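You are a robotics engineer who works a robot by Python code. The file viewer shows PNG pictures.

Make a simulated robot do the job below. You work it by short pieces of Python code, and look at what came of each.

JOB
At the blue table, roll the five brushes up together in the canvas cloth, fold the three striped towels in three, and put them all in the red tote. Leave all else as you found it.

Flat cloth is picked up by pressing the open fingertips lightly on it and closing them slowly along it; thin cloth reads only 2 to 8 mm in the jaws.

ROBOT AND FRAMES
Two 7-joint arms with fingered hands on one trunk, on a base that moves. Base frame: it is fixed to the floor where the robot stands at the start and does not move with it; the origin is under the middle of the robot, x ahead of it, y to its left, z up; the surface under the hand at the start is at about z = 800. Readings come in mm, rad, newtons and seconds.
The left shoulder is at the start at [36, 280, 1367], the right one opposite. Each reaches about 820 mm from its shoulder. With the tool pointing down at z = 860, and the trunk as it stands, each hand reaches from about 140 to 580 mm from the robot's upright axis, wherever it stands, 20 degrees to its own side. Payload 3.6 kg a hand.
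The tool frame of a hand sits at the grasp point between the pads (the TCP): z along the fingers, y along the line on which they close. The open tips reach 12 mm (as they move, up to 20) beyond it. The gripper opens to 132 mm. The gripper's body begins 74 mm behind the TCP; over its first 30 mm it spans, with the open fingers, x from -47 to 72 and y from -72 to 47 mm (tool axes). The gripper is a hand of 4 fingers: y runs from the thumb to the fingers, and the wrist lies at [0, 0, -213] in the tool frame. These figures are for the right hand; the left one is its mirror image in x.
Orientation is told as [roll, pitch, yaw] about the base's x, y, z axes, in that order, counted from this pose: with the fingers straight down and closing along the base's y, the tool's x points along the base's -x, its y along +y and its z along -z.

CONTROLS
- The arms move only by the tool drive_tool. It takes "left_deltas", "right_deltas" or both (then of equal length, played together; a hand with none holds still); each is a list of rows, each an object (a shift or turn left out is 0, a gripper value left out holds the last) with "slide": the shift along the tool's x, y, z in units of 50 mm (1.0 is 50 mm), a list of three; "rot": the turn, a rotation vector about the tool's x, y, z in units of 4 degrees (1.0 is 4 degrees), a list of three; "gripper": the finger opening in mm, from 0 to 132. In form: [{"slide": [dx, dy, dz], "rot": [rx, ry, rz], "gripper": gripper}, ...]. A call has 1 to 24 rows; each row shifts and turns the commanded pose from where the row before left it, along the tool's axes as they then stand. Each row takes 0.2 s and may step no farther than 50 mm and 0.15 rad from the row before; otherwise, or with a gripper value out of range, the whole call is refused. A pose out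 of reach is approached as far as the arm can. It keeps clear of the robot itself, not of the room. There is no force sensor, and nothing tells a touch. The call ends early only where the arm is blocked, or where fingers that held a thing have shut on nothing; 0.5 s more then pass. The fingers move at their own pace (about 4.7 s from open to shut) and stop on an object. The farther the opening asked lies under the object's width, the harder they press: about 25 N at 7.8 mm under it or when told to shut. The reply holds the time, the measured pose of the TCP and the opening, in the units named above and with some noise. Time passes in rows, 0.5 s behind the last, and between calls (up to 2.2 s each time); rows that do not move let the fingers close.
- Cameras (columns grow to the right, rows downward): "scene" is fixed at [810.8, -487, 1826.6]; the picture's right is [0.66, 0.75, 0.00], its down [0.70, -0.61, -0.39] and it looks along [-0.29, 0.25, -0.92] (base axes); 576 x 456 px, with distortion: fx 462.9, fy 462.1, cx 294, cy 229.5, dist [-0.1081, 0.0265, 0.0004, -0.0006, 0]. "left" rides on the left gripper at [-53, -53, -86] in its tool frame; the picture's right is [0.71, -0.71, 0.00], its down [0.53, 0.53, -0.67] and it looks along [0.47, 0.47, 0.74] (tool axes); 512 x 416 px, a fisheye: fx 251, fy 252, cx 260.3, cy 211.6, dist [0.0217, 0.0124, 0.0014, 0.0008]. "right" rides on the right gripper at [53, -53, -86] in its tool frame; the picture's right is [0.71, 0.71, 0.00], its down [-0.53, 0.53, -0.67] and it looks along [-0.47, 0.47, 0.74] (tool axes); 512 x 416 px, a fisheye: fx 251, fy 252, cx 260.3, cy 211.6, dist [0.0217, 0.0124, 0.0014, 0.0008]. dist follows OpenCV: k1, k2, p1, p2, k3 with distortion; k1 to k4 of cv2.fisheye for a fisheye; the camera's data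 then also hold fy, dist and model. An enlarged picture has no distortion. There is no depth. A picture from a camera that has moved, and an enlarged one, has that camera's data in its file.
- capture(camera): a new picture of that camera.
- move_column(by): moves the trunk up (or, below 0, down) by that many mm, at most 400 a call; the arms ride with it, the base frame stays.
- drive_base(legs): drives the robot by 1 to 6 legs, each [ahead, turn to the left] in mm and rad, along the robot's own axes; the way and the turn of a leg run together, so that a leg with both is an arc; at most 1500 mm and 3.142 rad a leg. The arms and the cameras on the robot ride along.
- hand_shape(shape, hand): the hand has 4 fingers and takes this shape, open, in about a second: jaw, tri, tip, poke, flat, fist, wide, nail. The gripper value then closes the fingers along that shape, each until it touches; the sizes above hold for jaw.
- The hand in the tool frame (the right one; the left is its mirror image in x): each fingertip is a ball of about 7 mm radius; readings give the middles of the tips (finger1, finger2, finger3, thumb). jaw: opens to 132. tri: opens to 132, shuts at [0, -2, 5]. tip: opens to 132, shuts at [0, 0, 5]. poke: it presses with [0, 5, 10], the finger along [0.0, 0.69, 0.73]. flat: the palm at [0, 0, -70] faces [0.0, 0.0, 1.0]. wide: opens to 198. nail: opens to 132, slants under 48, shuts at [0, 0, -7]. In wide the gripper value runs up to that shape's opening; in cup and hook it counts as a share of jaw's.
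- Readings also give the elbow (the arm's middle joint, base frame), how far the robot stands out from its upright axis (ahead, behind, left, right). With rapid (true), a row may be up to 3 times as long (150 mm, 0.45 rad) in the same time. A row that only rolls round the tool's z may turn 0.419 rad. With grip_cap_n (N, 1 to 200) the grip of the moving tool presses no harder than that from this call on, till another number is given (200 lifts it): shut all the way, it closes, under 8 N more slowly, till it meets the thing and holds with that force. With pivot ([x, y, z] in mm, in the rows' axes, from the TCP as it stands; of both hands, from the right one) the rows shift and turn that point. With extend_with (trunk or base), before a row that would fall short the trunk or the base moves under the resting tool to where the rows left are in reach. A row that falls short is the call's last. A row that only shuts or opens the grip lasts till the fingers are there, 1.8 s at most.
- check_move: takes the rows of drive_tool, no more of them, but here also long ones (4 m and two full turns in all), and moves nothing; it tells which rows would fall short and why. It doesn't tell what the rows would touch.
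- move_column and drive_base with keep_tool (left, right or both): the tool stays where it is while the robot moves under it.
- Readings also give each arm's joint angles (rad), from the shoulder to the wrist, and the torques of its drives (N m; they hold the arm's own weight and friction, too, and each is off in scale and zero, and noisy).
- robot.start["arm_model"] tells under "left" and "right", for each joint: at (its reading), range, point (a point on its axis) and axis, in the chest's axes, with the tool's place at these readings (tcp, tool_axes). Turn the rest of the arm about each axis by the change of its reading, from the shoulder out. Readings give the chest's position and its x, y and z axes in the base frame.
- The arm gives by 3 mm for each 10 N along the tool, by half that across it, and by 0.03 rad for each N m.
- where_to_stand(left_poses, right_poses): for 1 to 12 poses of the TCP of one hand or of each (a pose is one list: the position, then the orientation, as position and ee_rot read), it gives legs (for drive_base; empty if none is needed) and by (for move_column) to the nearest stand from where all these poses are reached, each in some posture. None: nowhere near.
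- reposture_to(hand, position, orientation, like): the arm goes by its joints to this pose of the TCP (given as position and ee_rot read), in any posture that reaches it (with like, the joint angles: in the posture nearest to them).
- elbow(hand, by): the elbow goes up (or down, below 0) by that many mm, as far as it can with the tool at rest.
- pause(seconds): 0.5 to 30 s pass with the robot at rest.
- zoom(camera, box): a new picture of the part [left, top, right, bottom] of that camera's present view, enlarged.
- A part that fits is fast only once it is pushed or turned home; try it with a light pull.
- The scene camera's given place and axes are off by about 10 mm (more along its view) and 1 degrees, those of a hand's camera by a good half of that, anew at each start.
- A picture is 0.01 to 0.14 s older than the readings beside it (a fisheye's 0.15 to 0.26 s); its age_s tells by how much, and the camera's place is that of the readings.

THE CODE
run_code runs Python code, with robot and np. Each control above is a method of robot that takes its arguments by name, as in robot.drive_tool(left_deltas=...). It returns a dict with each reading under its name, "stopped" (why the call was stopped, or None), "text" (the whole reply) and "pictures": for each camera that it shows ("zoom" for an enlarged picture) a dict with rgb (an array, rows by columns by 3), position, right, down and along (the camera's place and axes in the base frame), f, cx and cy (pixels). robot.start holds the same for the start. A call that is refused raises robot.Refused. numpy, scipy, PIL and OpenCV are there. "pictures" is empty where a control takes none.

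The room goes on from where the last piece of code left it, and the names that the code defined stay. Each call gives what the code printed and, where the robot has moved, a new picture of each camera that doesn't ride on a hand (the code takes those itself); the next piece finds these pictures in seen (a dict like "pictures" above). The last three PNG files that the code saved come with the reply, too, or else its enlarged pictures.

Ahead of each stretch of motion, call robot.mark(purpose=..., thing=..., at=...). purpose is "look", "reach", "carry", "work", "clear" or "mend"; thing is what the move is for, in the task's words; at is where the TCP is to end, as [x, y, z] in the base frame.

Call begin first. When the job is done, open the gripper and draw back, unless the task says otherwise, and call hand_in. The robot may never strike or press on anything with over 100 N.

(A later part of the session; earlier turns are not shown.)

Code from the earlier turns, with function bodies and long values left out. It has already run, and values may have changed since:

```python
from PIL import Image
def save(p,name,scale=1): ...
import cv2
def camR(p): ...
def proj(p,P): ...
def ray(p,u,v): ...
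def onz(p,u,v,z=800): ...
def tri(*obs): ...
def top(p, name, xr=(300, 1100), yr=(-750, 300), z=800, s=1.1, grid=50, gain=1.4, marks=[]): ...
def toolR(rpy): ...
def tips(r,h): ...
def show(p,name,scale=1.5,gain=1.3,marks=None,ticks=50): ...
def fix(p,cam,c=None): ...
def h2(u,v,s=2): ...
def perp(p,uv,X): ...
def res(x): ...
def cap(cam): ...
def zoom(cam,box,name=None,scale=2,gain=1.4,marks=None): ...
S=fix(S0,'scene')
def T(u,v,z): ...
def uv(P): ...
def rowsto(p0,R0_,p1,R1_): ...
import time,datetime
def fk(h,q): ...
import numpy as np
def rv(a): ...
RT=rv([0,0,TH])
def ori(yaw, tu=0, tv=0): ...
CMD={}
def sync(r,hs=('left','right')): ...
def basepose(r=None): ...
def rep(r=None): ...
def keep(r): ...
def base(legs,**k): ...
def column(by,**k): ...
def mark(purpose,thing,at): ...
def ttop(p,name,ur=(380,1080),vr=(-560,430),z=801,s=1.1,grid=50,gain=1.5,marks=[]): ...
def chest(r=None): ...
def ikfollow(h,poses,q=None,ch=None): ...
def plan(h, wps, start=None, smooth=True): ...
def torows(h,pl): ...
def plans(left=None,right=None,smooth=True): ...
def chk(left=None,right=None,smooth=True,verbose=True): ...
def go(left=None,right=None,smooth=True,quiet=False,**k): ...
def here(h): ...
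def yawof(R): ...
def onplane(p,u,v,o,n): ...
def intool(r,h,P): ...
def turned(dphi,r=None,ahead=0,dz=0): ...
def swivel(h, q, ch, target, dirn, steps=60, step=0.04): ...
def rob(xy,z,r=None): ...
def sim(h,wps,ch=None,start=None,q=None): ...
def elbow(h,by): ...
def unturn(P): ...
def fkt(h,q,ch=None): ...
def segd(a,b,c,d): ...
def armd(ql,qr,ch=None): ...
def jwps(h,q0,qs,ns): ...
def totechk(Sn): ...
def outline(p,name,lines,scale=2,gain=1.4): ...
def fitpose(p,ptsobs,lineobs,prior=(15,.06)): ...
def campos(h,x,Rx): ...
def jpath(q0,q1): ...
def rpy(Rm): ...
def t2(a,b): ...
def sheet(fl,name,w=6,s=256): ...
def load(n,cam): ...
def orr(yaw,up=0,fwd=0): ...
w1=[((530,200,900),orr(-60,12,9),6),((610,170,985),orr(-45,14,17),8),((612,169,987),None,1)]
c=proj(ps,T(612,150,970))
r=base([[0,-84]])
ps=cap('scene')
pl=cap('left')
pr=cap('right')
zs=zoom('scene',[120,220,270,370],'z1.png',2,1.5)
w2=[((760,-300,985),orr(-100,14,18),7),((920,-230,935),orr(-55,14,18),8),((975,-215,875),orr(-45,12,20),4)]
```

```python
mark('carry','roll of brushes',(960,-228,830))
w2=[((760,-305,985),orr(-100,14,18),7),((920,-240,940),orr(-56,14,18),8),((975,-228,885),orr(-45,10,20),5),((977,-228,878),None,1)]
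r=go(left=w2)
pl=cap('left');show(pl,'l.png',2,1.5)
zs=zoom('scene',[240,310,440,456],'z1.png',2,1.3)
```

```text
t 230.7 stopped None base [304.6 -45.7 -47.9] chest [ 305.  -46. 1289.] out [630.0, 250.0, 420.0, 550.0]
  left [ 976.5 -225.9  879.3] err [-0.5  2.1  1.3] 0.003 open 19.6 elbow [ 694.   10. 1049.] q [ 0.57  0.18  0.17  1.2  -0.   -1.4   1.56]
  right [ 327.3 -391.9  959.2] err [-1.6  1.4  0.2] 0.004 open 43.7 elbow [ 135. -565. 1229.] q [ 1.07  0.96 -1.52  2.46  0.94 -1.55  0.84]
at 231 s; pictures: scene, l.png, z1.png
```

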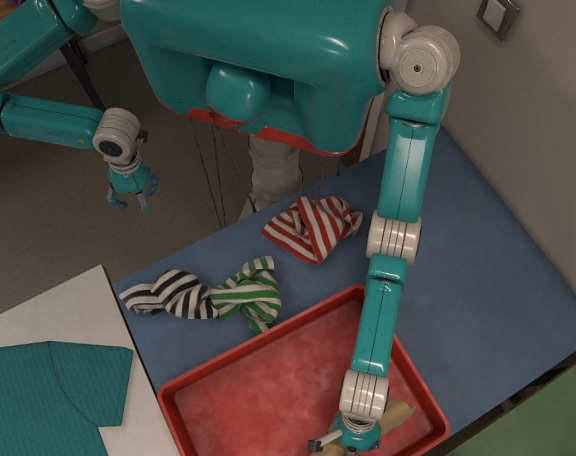

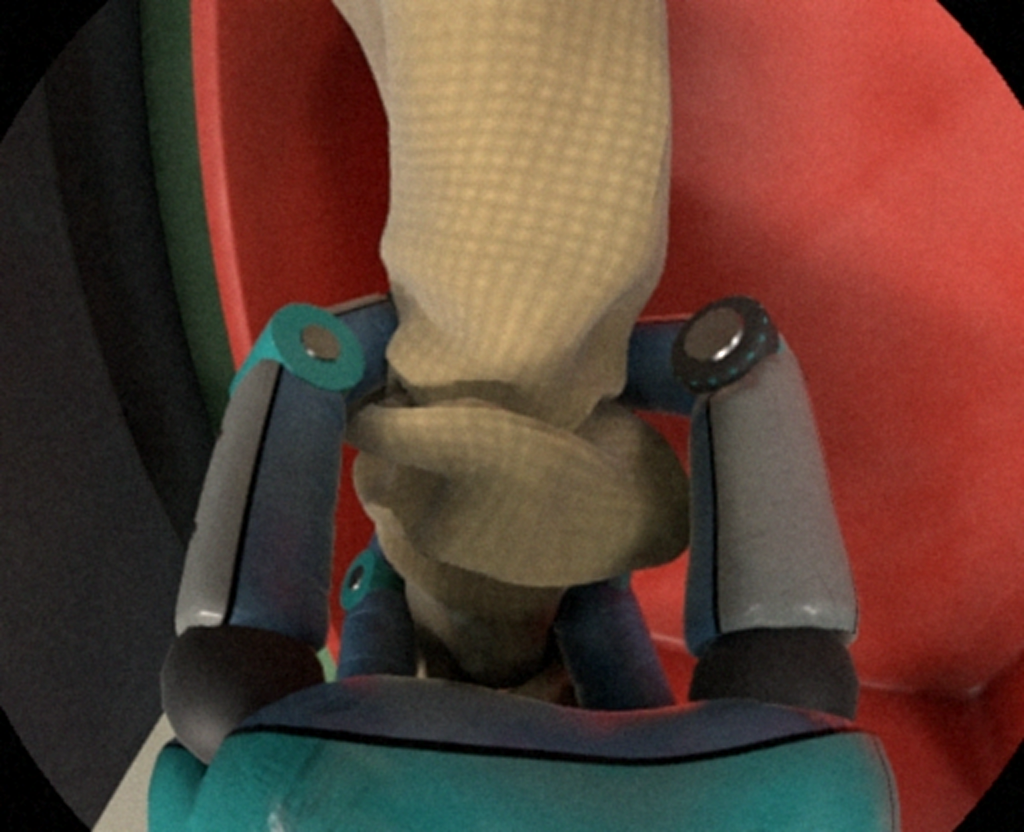

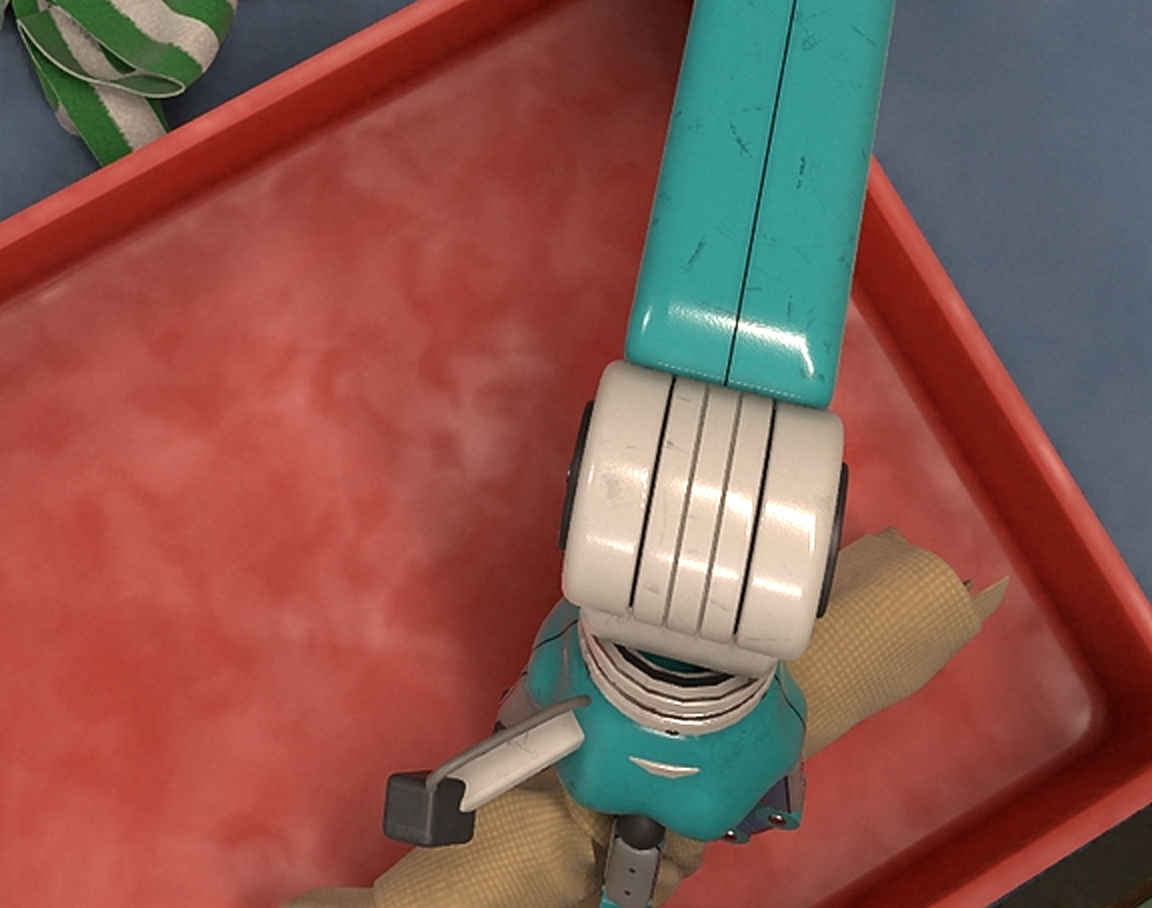

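```python
r=go(left=[((974,-230,852),orr(-45,4,18),4),((962,-231,836),orr(-45,1,12),4),((961,-231,834),None,1)])
pl=cap('left');show(pl,'l.png',2,1.5)
zs=zoom('scene',[280,360,440,456],'z1.png',2,1.3)
print(r['left_fingertips'],r['left_joint torques'])
```

```text
t 233.2 stopped None base [304.6 -45.7 -47.9] chest [ 305.  -46. 1290.] out [640.0, 260.0, 400.0, 550.0]
  left [ 961.  -230.5  838.5] err [0.  0.5 4.5] 0.010 open 19.4 elbow [ 710.  -24. 1079.] q [ 0.71  0.18  0.16  0.86 -0.04 -1.4   1.59]
  right [ 326.8 -391.7  959.2] err [-2.1  1.6  0.2] 0.004 open 43.7 elbow [ 135. -565. 1229.] q [ 1.07  0.96 -1.52  2.46  0.94 -1.55  0.84]
[[-15.4, -0.5, 3.2], [0.9, 14.2, 4.3], [-1.8, 0.5, 6.3], [-0.4, -12.3, 0.6]] [9.27, 2.05, 0.54, 2.79, 0.11, -0.44, 0.06]
at 234 s; pictures: scene, l.png, z1.png
```

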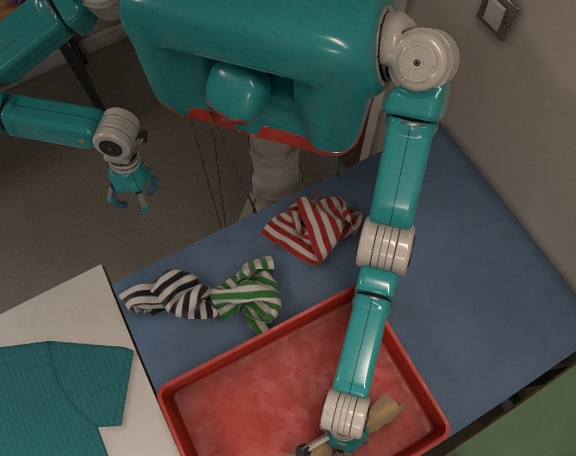

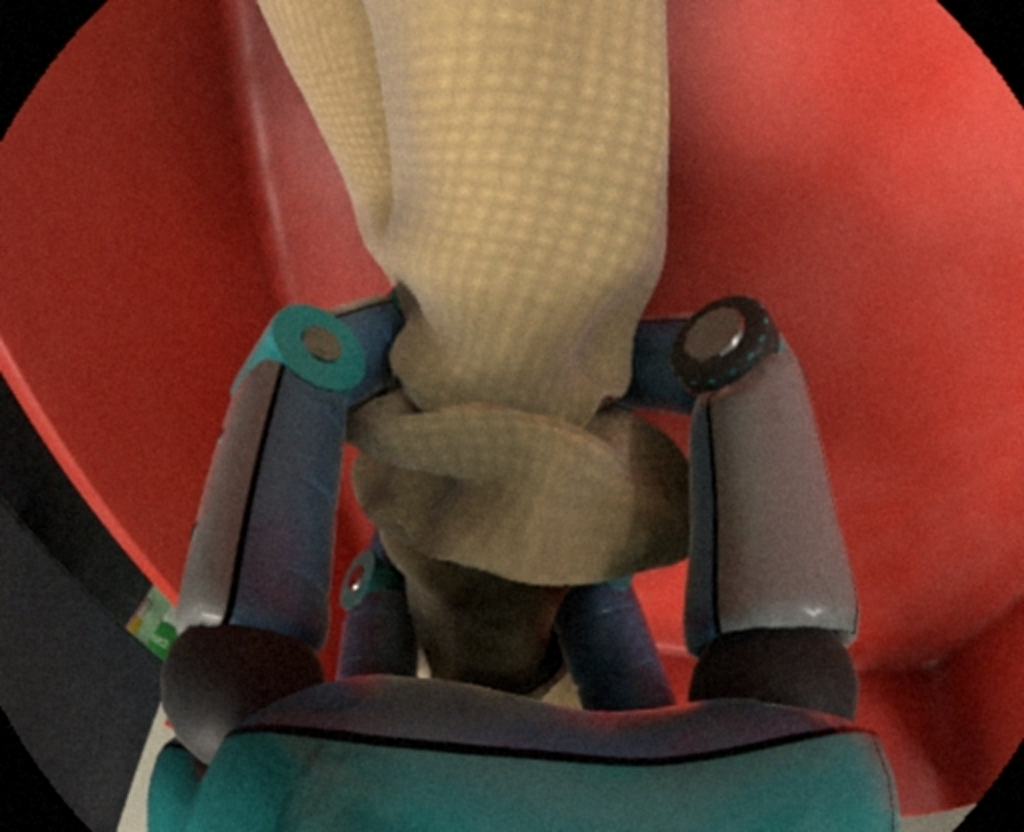

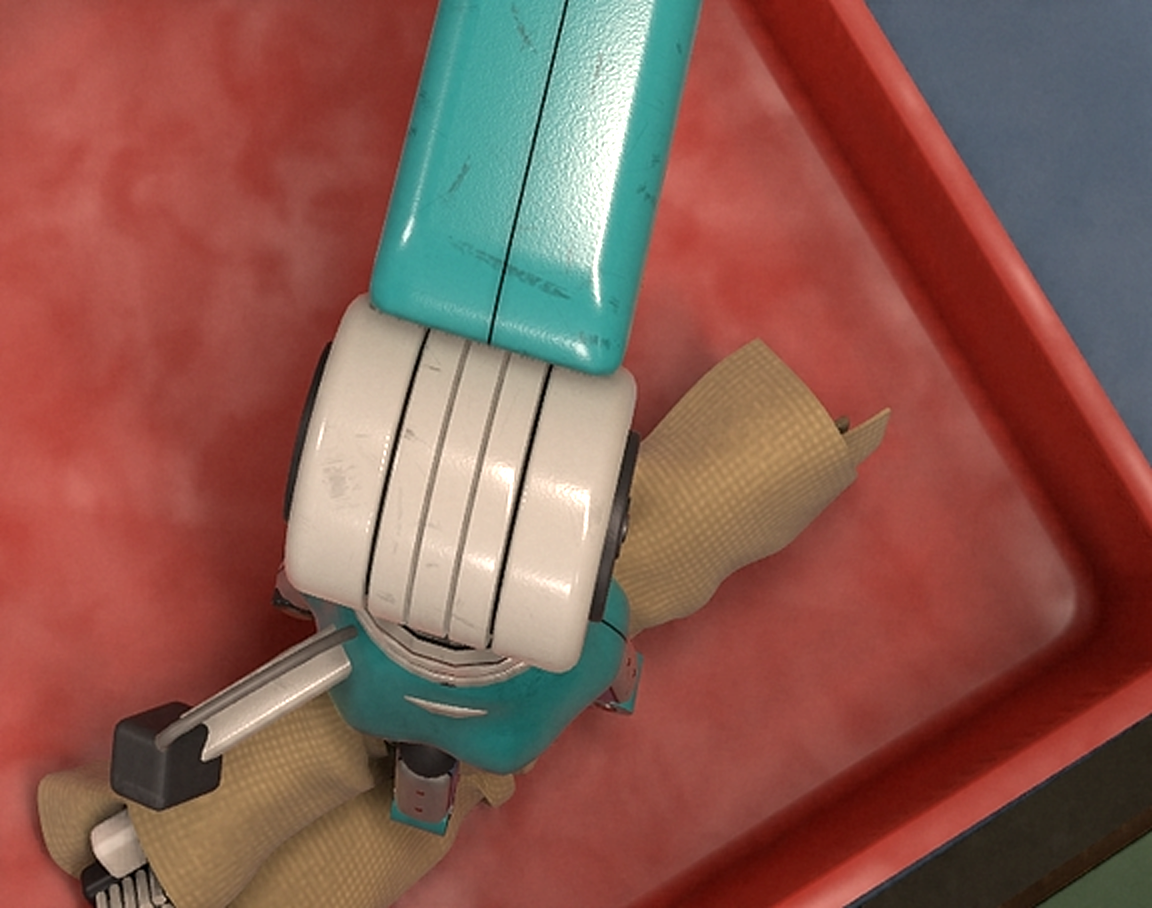

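```python
mark('clear','roll of brushes',(940,-225,940))
r=go(left=[((961,-231,842),orr(-45,0,7),2,[100,None]),((961,-233,843),None,12)])
pl=cap('left');show(pl,'l.png',2,1.5)
zs=zoom('scene',[280,360,440,456],'z1.png',2,1.3)
print(r['left_fingertips'],r['left_joint torques'])
```

```text
t 236.5 stopped None base [304.6 -45.7 -47.9] chest [ 305.  -46. 1290.] out [650.0, 260.0, 430.0, 550.0]
  left [ 960.4 -232.1  844.4] err [-0.6  0.9  1.4] 0.005 open 101.0 elbow [ 724.  -35. 1099.] q [ 0.79  0.2   0.19  0.74  0.01 -1.44  1.55]
  right [ 327.4 -391.8  959.3] err [-1.5  1.4  0.3] 0.004 open 43.7 elbow [ 135. -566. 1229.] q [ 1.07  0.96 -1.52  2.46  0.94 -1.55  0.84]
[[-57.3, 0.5, 4.9], [-0.4, 56.8, 4.7], [57.9, -0.6, 5.0], [0.2, -55.9, 4.8]] [13.39, 3.86, 0.73, 4.21, -0.17, -0.06, 0.11]
at 237 s; pictures: scene, l.png, z1.png
```

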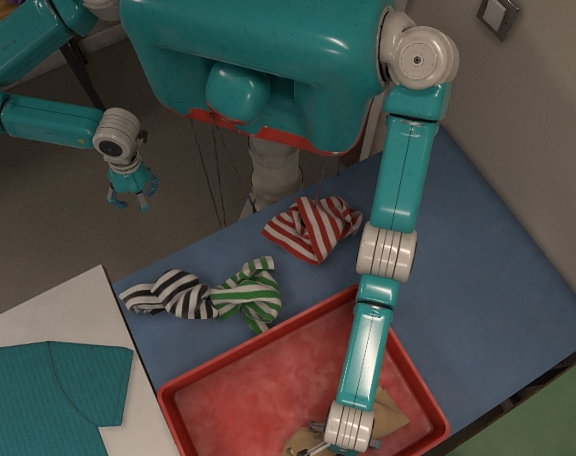

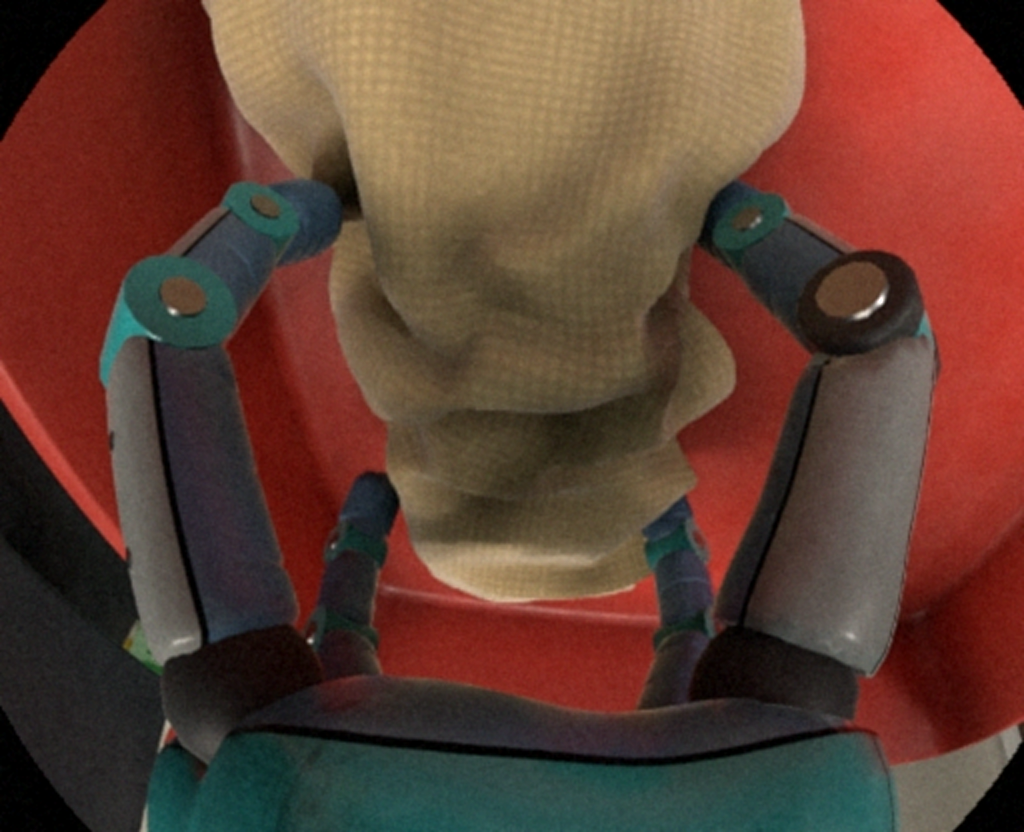

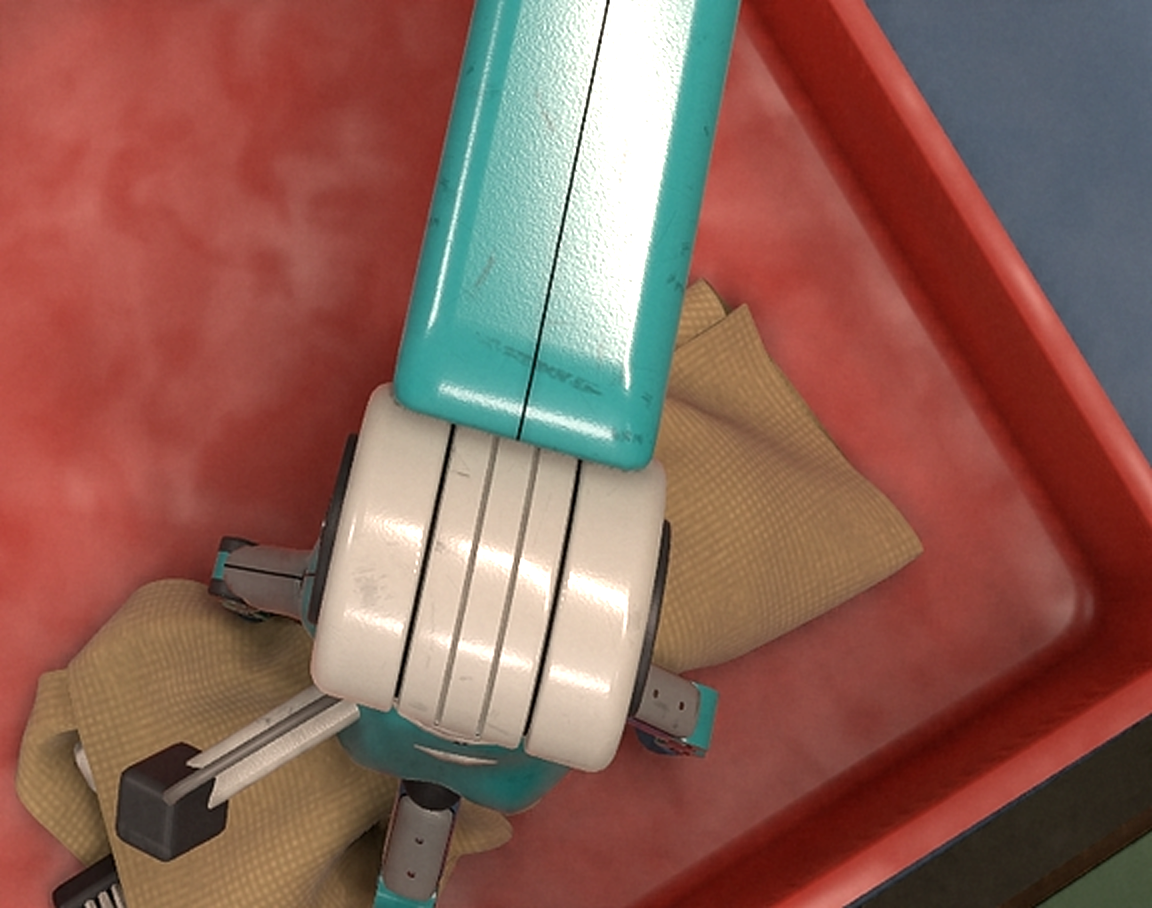

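```python
mark('clear','roll of brushes',(850,-300,965))
r=go(left=[((957,-233,858),None,3,[116,None,None]),((945,-240,905),orr(-45,0,12),3),((860,-300,962),orr(-60,0,18),6),((856,-302,964),None,1)])
pl=cap('left');show(pl,'l.png',2,1.5)
ttop(pl,'a.png',(800,1080),(-450,-30),818,2.6,20,1.5)
zs=zoom('scene',[270,360,440,456],'z1.png',2,1.3)
```

```text
t 239.4 stopped None base [304.6 -45.7 -47.9] chest [ 305.  -46. 1289.] out [630.0, 260.0, 340.0, 550.0]
  left [ 855.  -299.6  965. ] err [-1.   2.4  1. ] 0.008 open 114.8 elbow [ 666.  -43. 1062.] q [ 0.67  0.04 -0.06  1.43 -0.09 -1.82  1.54]
  right [ 327.4 -391.8  959.3] err [-1.5  1.4  0.3] 0.004 open 43.7 elbow [ 135. -566. 1229.] q [ 1.07  0.96 -1.52  2.46  0.94 -1.55  0.84]
at 239 s; pictures: scene, l.png, a.png, z1.png
```

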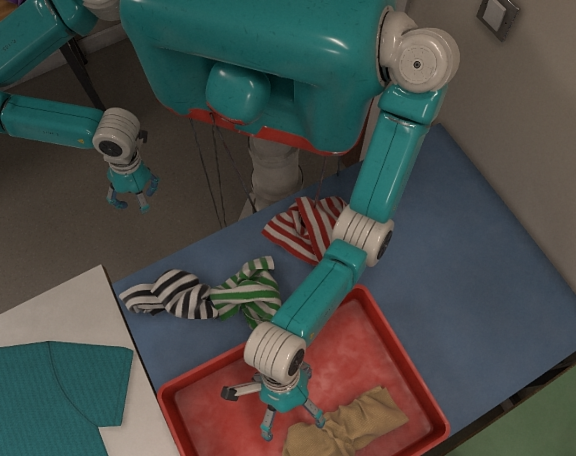

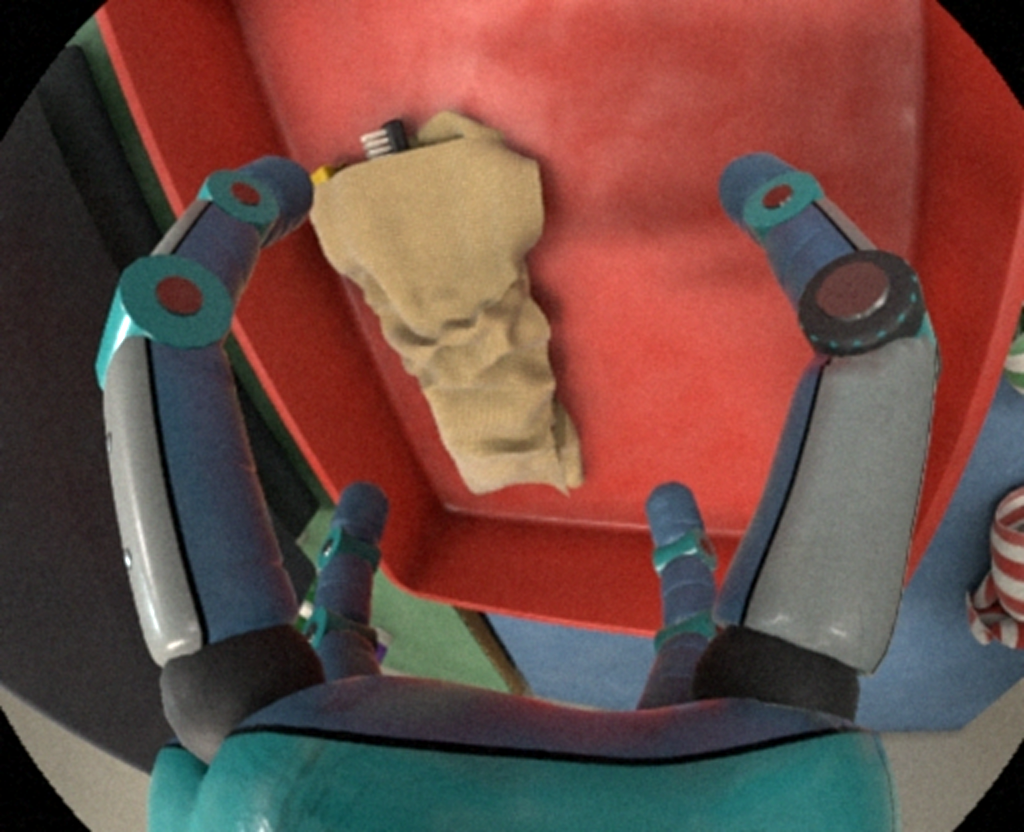

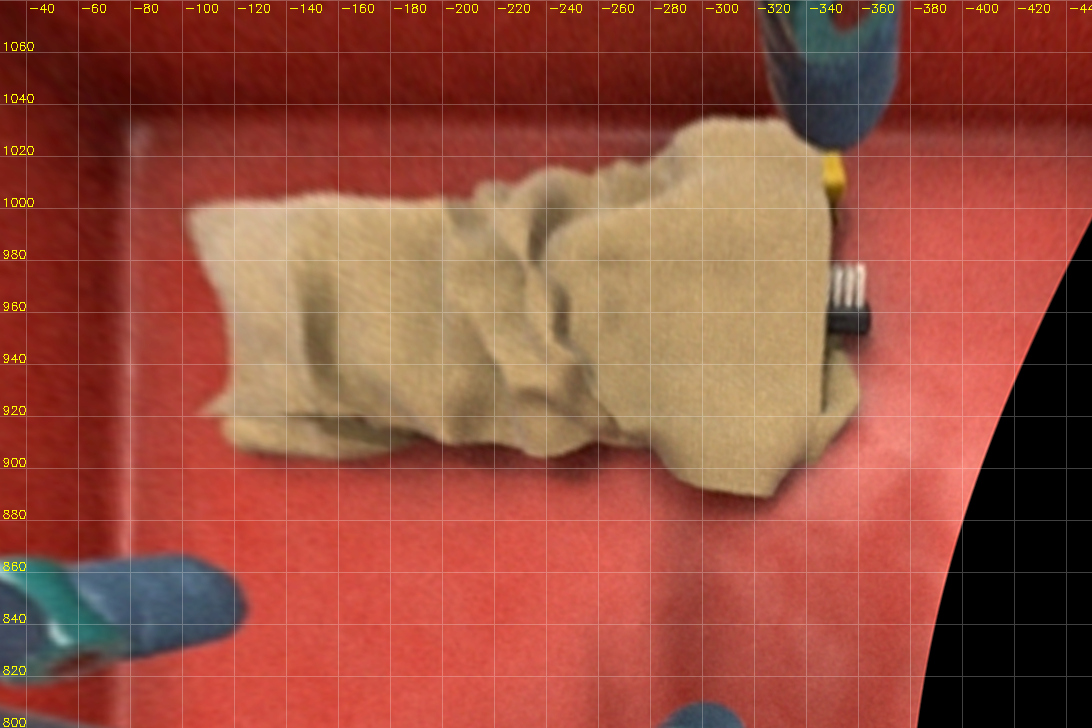

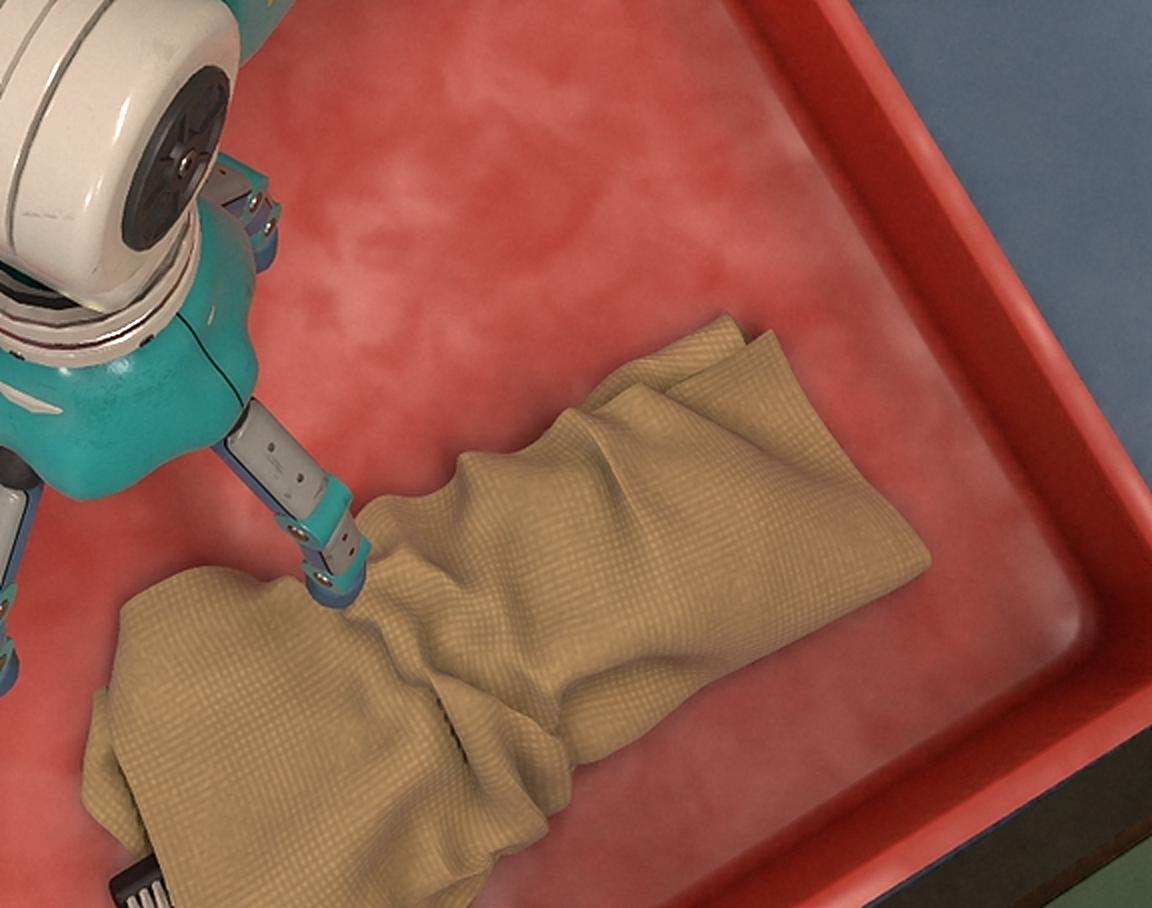

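```python
zl=zoom('left',[145,40,285,160],'a.png',2,1.5)
zl2=zoom('left',[190,150,310,260],'b.png',2,1.5)
zs=zoom('scene',[275,380,425,456],'z1.png',2,1.5)
```

```text
at 239 s; pictures: a.png, b.png, z1.png
```

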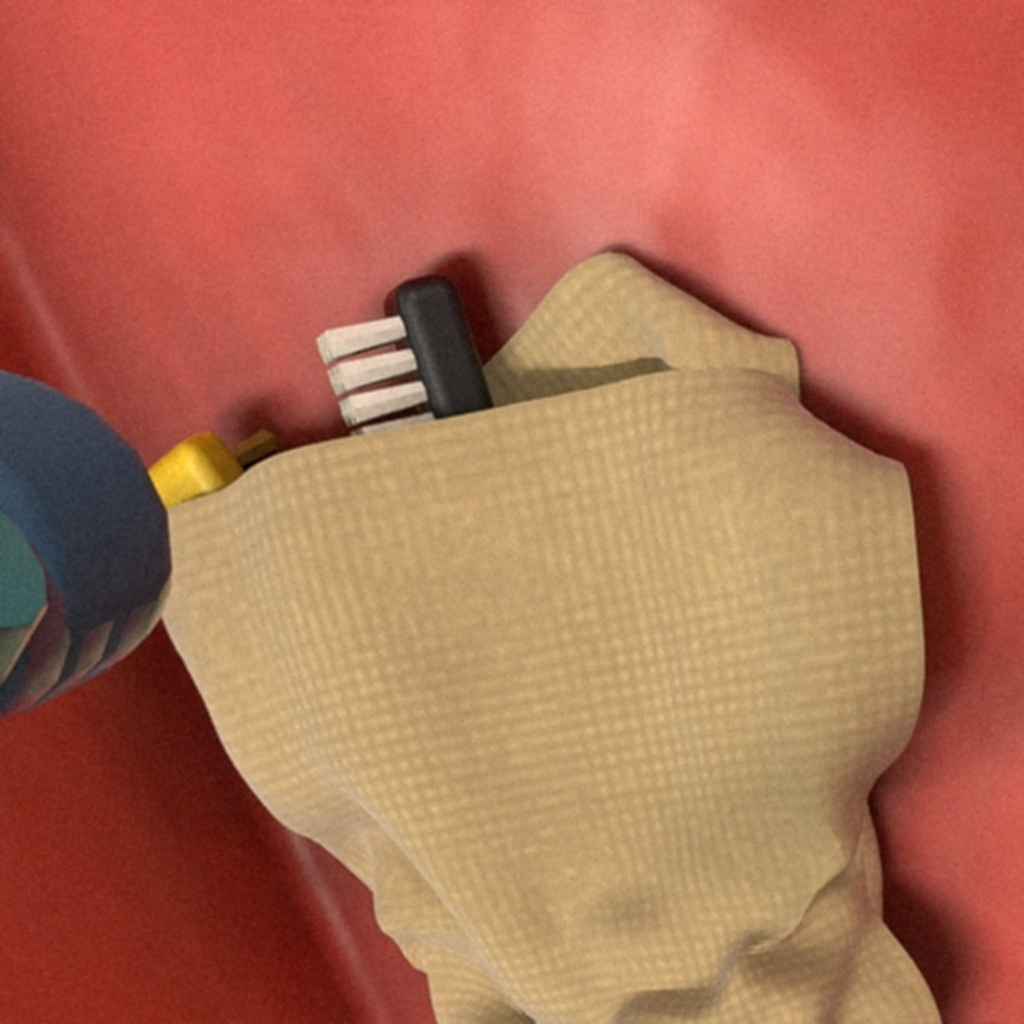

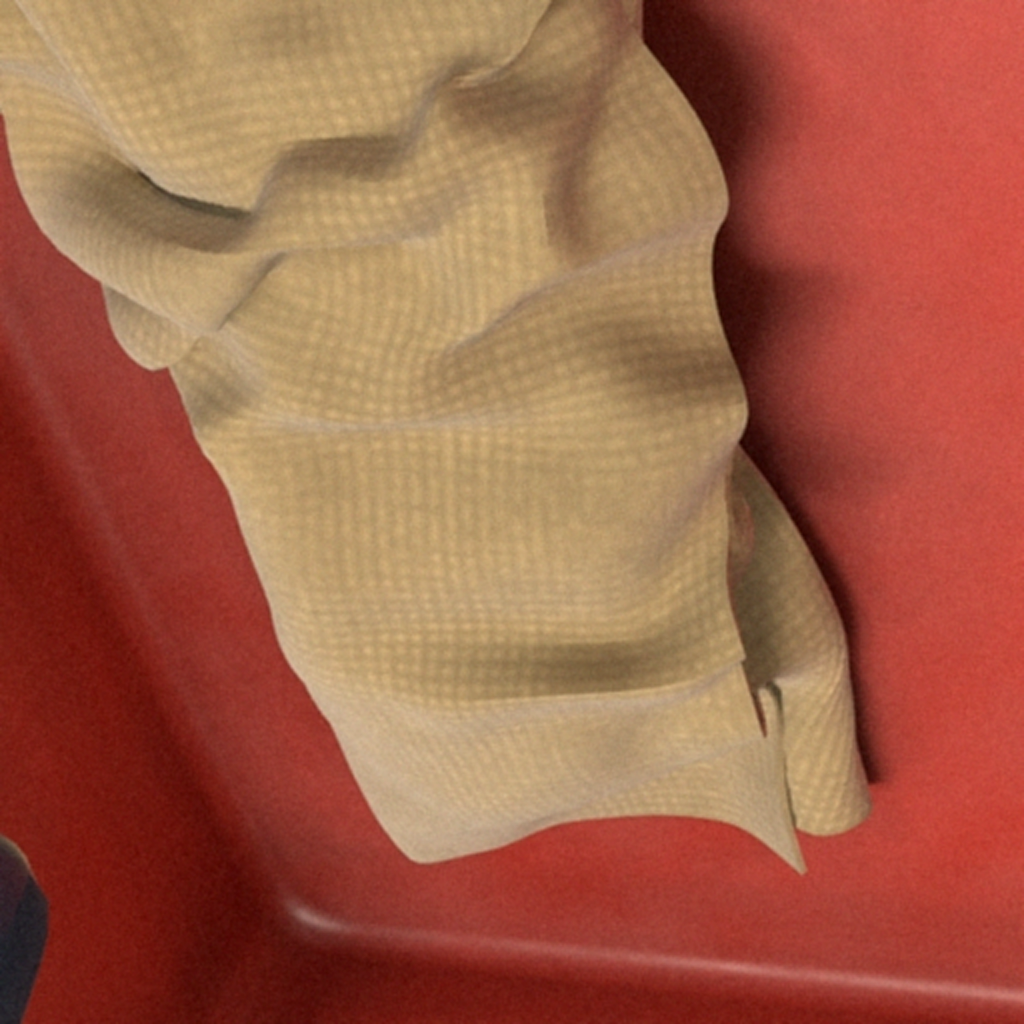

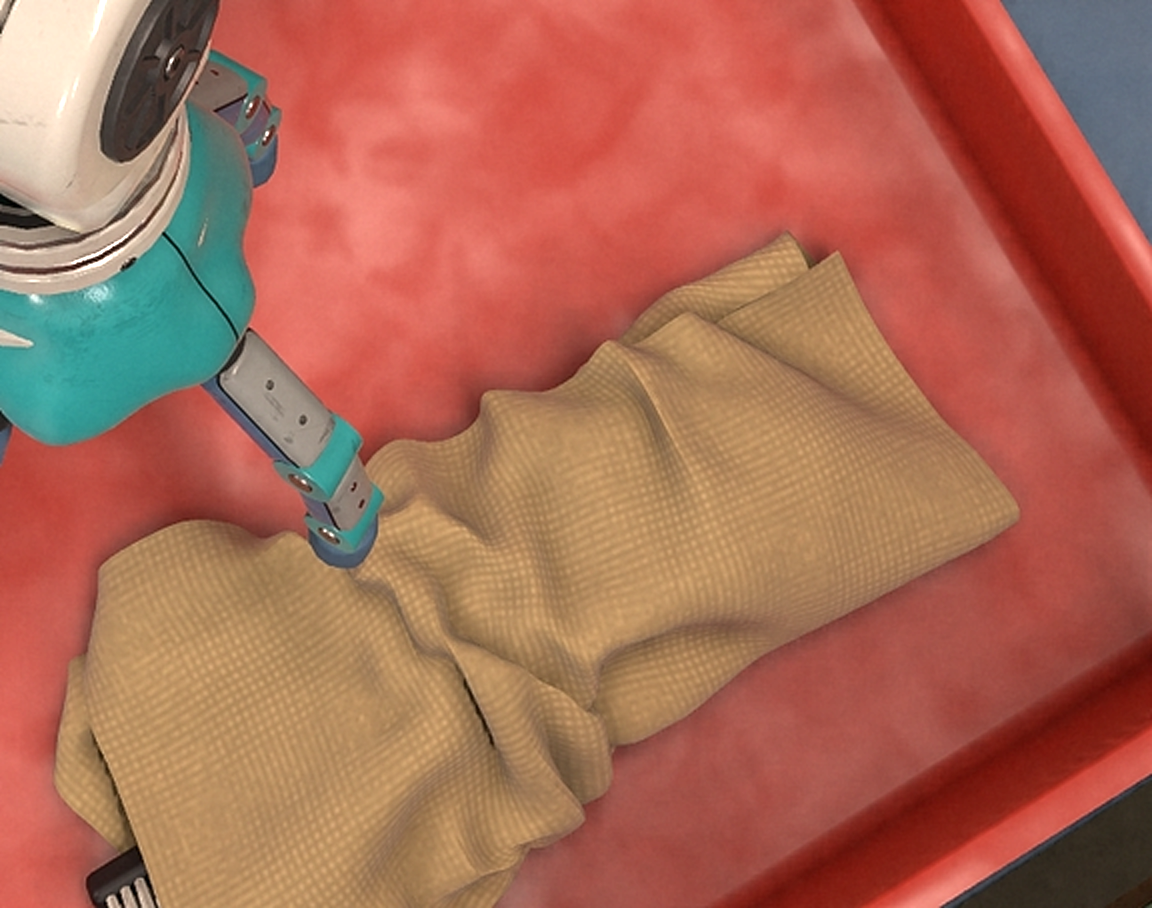

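```python
print(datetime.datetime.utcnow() if hasattr(datetime,'datetime') else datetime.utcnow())
zl=zoom('left',[135,30,315,260],None)
zs=zoom('scene',[270,370,420,456],None)
def hmap(p1,p2,ur,vr,zs_,s=2,win=9):
    us=np.arange(ur[1],ur[0],-1/s);vs=np.arange(vr[1],vr[0],-1/s);VV,UU=np.meshgrid(vs,us);out=[]
    def samp(p,z):
        P=np.stack([UU,VV,np.full_like(UU,z)],-1).reshape(-1,3)@RT.T
        px=np.array(proj(p,P)).reshape(UU.shape+(2,)).astype('float32');return cv2.remap(p['rgb'],px[...,0],px[...,1],cv2.INTER_LINEAR)
    return samp
for z in (812,828):
    sm=hmap(zl,zs,(870,1050),(-380,-80),0,3.4)
    a=sm(zl,z);b=sm(zs,z);im=np.concatenate([a,b],0).astype(float)*1.4
    im=np.clip(im,0,255).astype('uint8').copy();H=a.shape[0]
    for k in (0,H):
        for u in range(880,1050,20):
            y=int((1050-u)*3.4)+k;cv2.line(im,(0,y),(im.shape[1],y),(200,200,200),1);cv2.putText(im,str(u),(2,y-2),0,.4,(255,255,0),1)
        for v in range(-360,-80,20):
            x=int((-80-v)*3.4);cv2.line(im,(x,k),(x,k+H),(200,200,200),1);cv2.putText(im,str(v),(x+1,k+12),0,.4,(255,255,0),1)
    Image.fromarray(im).save('a.png' if z==812 else 'b.png')
print(uv(zl['position']),uv(zs['position']))
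```

```text
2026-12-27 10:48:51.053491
[ 809.752 -356.93  1044.974] [ 886.745 -302.721 1841.544]
at 239 s; pictures: a.png, b.png
```

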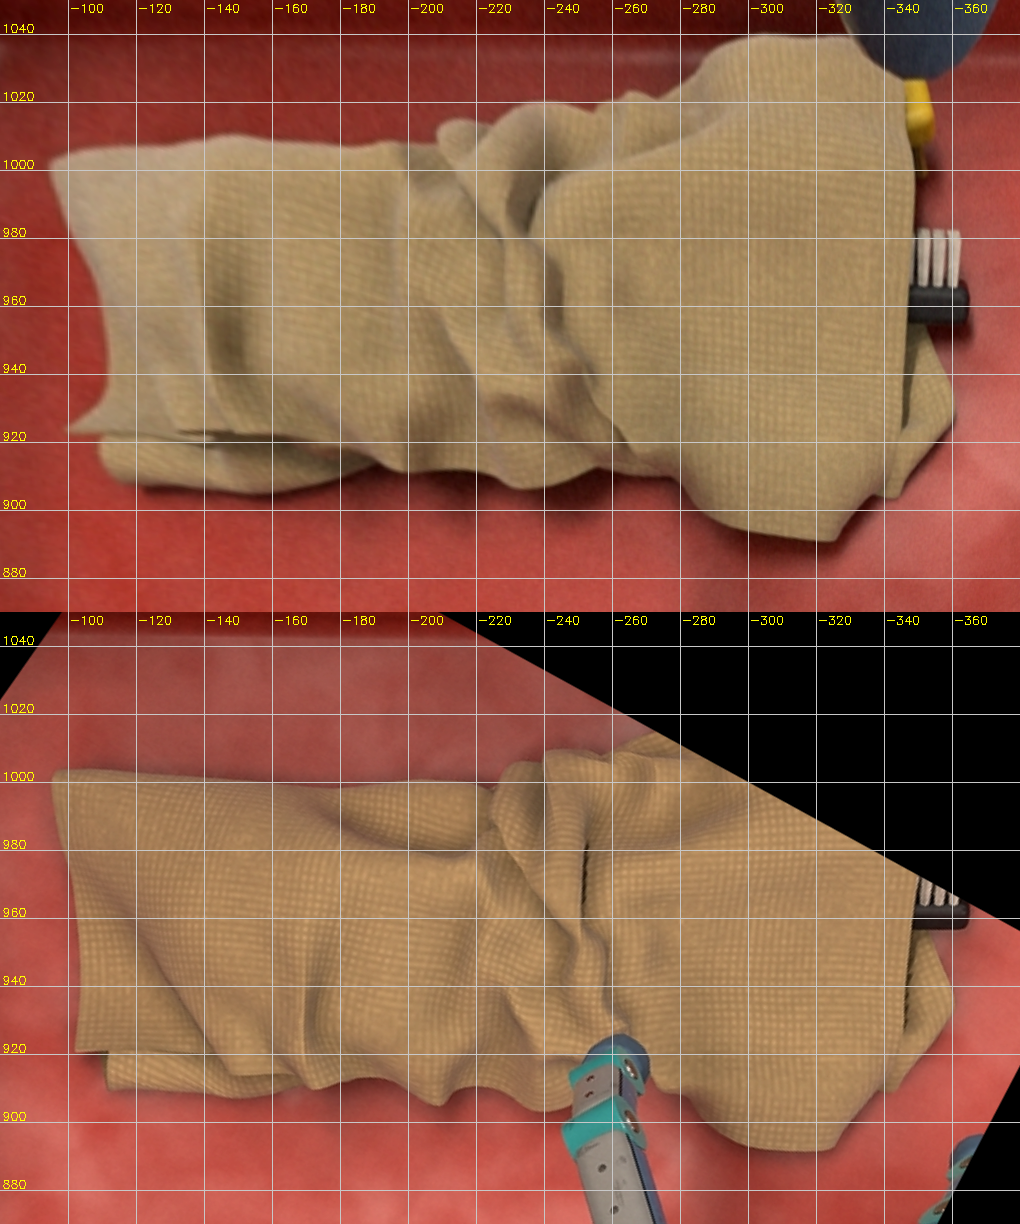

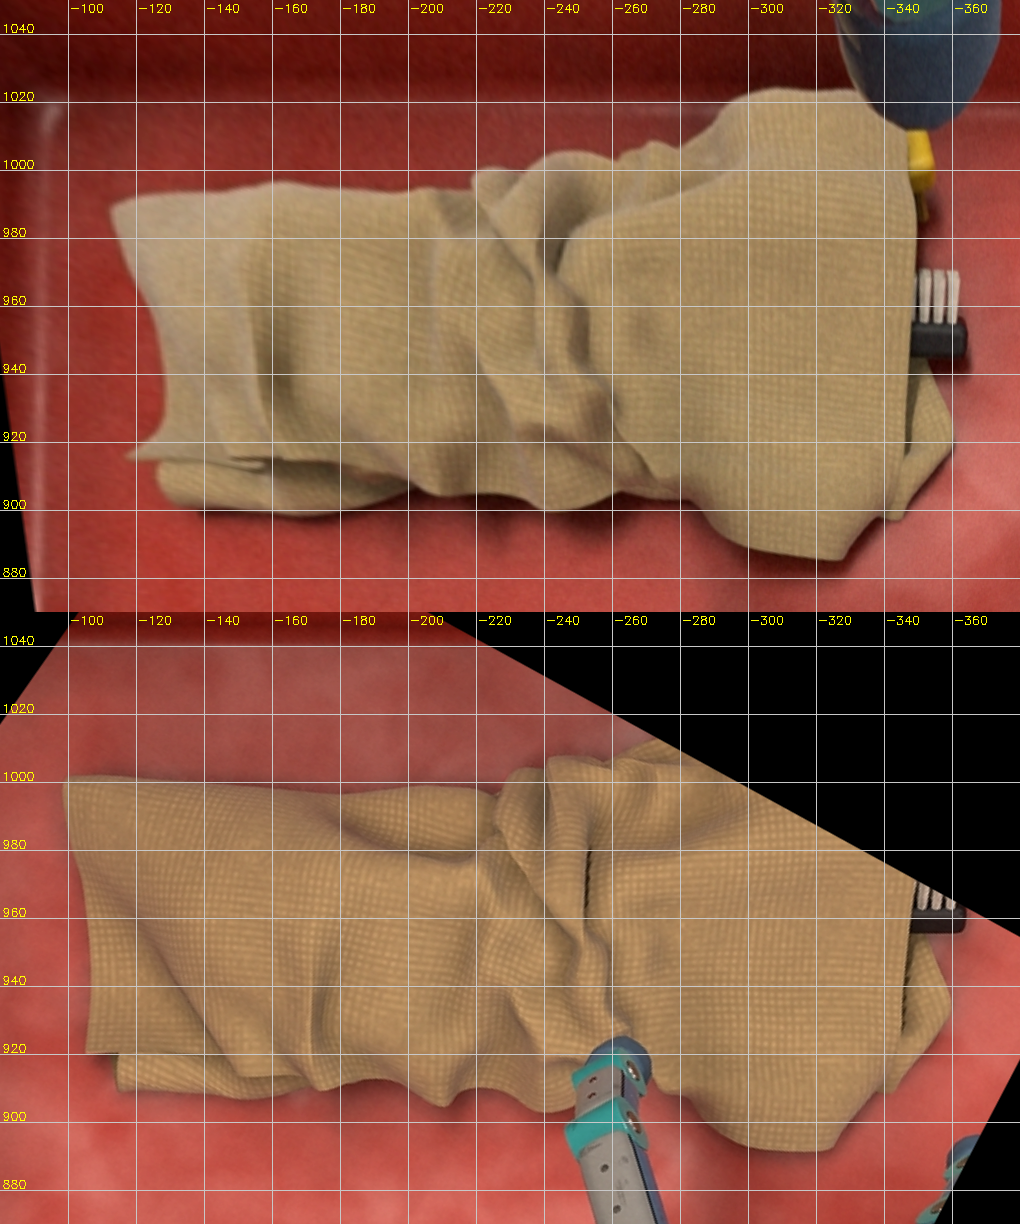

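```python
def tiplow(h,Rm,o):
    r_=o/2+7;tp=np.array([[r_,0,5],[0,r_,5],[-r_,0,5],[0,-r_,5]],float)@Rm.T;return uv(tp)[np.argsort(tp[:,2])]
Rd=ori(-45,24,-24);tl_=tiplow('left',Rd,115);print(np.round(tl_))
P0=np.array([900,-307,813])-tl_[0];print(P0)
w=[(P0+[-8,0,35],Rd,6),(P0+[0,0,6],None,3),(P0,None,2)]
sim('left',w+[(P0+[-85,-10,0],None,8)]);chk(left=w)
mark('mend','canvas cloth',P0)
r=go(left=w)
print(np.round(uv(np.array(tips(r,'left'))),1),r['left_joint torques'])
pl=cap('left');show(pl,'l.png',2,1.5)
zs=zoom('scene',[240,350,420,456],'z1.png',2,1.4)
```

```text
[[-36.  36. -40.]
 [-44. -48.  -4.]
 [ 48.  44.  -4.]
 [ 40. -40.  32.]]
[ 935.863 -342.863  853.161]
    left [ 928. -343.  888.] q [ 0.63  0.05  0.09  1.11 -0.04 -1.12  1.71] elbow [ 666.  -31. 1054.] maxv -31 err 0.0
    left [ 936. -343.  859.] q [ 0.65  0.06  0.1   0.97 -0.03 -1.    1.71] elbow [ 671.  -34. 1059.] maxv -32 err 0.0
    left [ 936. -343.  853.] q [ 0.65  0.06  0.1   0.94 -0.03 -0.98  1.71] elbow [ 672.  -34. 1060.] maxv -34 err 0.1
    left [ 851. -353.  853.] q [ 0.49 -0.09  0.01  1.21 -0.18 -1.1   1.81] elbow [ 612.  -24. 1028.] maxv -24 err 0.0
left rows 11 max step 25.0 rot 0.078 model: q [ 0.65  0.06  0.1   0.94 -0.03 -0.98  1.71] elbow [ 672.  -34. 1060.] max v -31 min z 1054 err 0.0
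['every row is in reach']
t 241.8 stopped None base [304.6 -45.7 -47.9] chest [ 305.  -46. 1289.] out [710.0, 260.0, 340.0, 550.0]
  left [ 935.2 -340.5  854.6] err [-0.6  2.3  1.4] 0.003 open 114.8 elbow [ 669.  -32. 1056.] q [ 0.64  0.05  0.11  0.98 -0.04 -1.    1.69]
  right [ 327.5 -391.7  959.3] err [-1.5  1.5  0.3] 0.004 open 43.7 elbow [ 135. -566. 1229.] q [ 1.07  0.96 -1.52  2.46  0.94 -1.55  0.84]
[[ 974.7 -379.9  886.6]
 [ 982.7 -297.   850.5]
 [ 899.2 -304.6  814.4]
 [ 890.8 -387.8  851. ]] [12.21, 1.43, 0.26, 4.44, -0.18, 0.31, 0.12]
at 242 s; pictures: scene, l.png, z1.png
```

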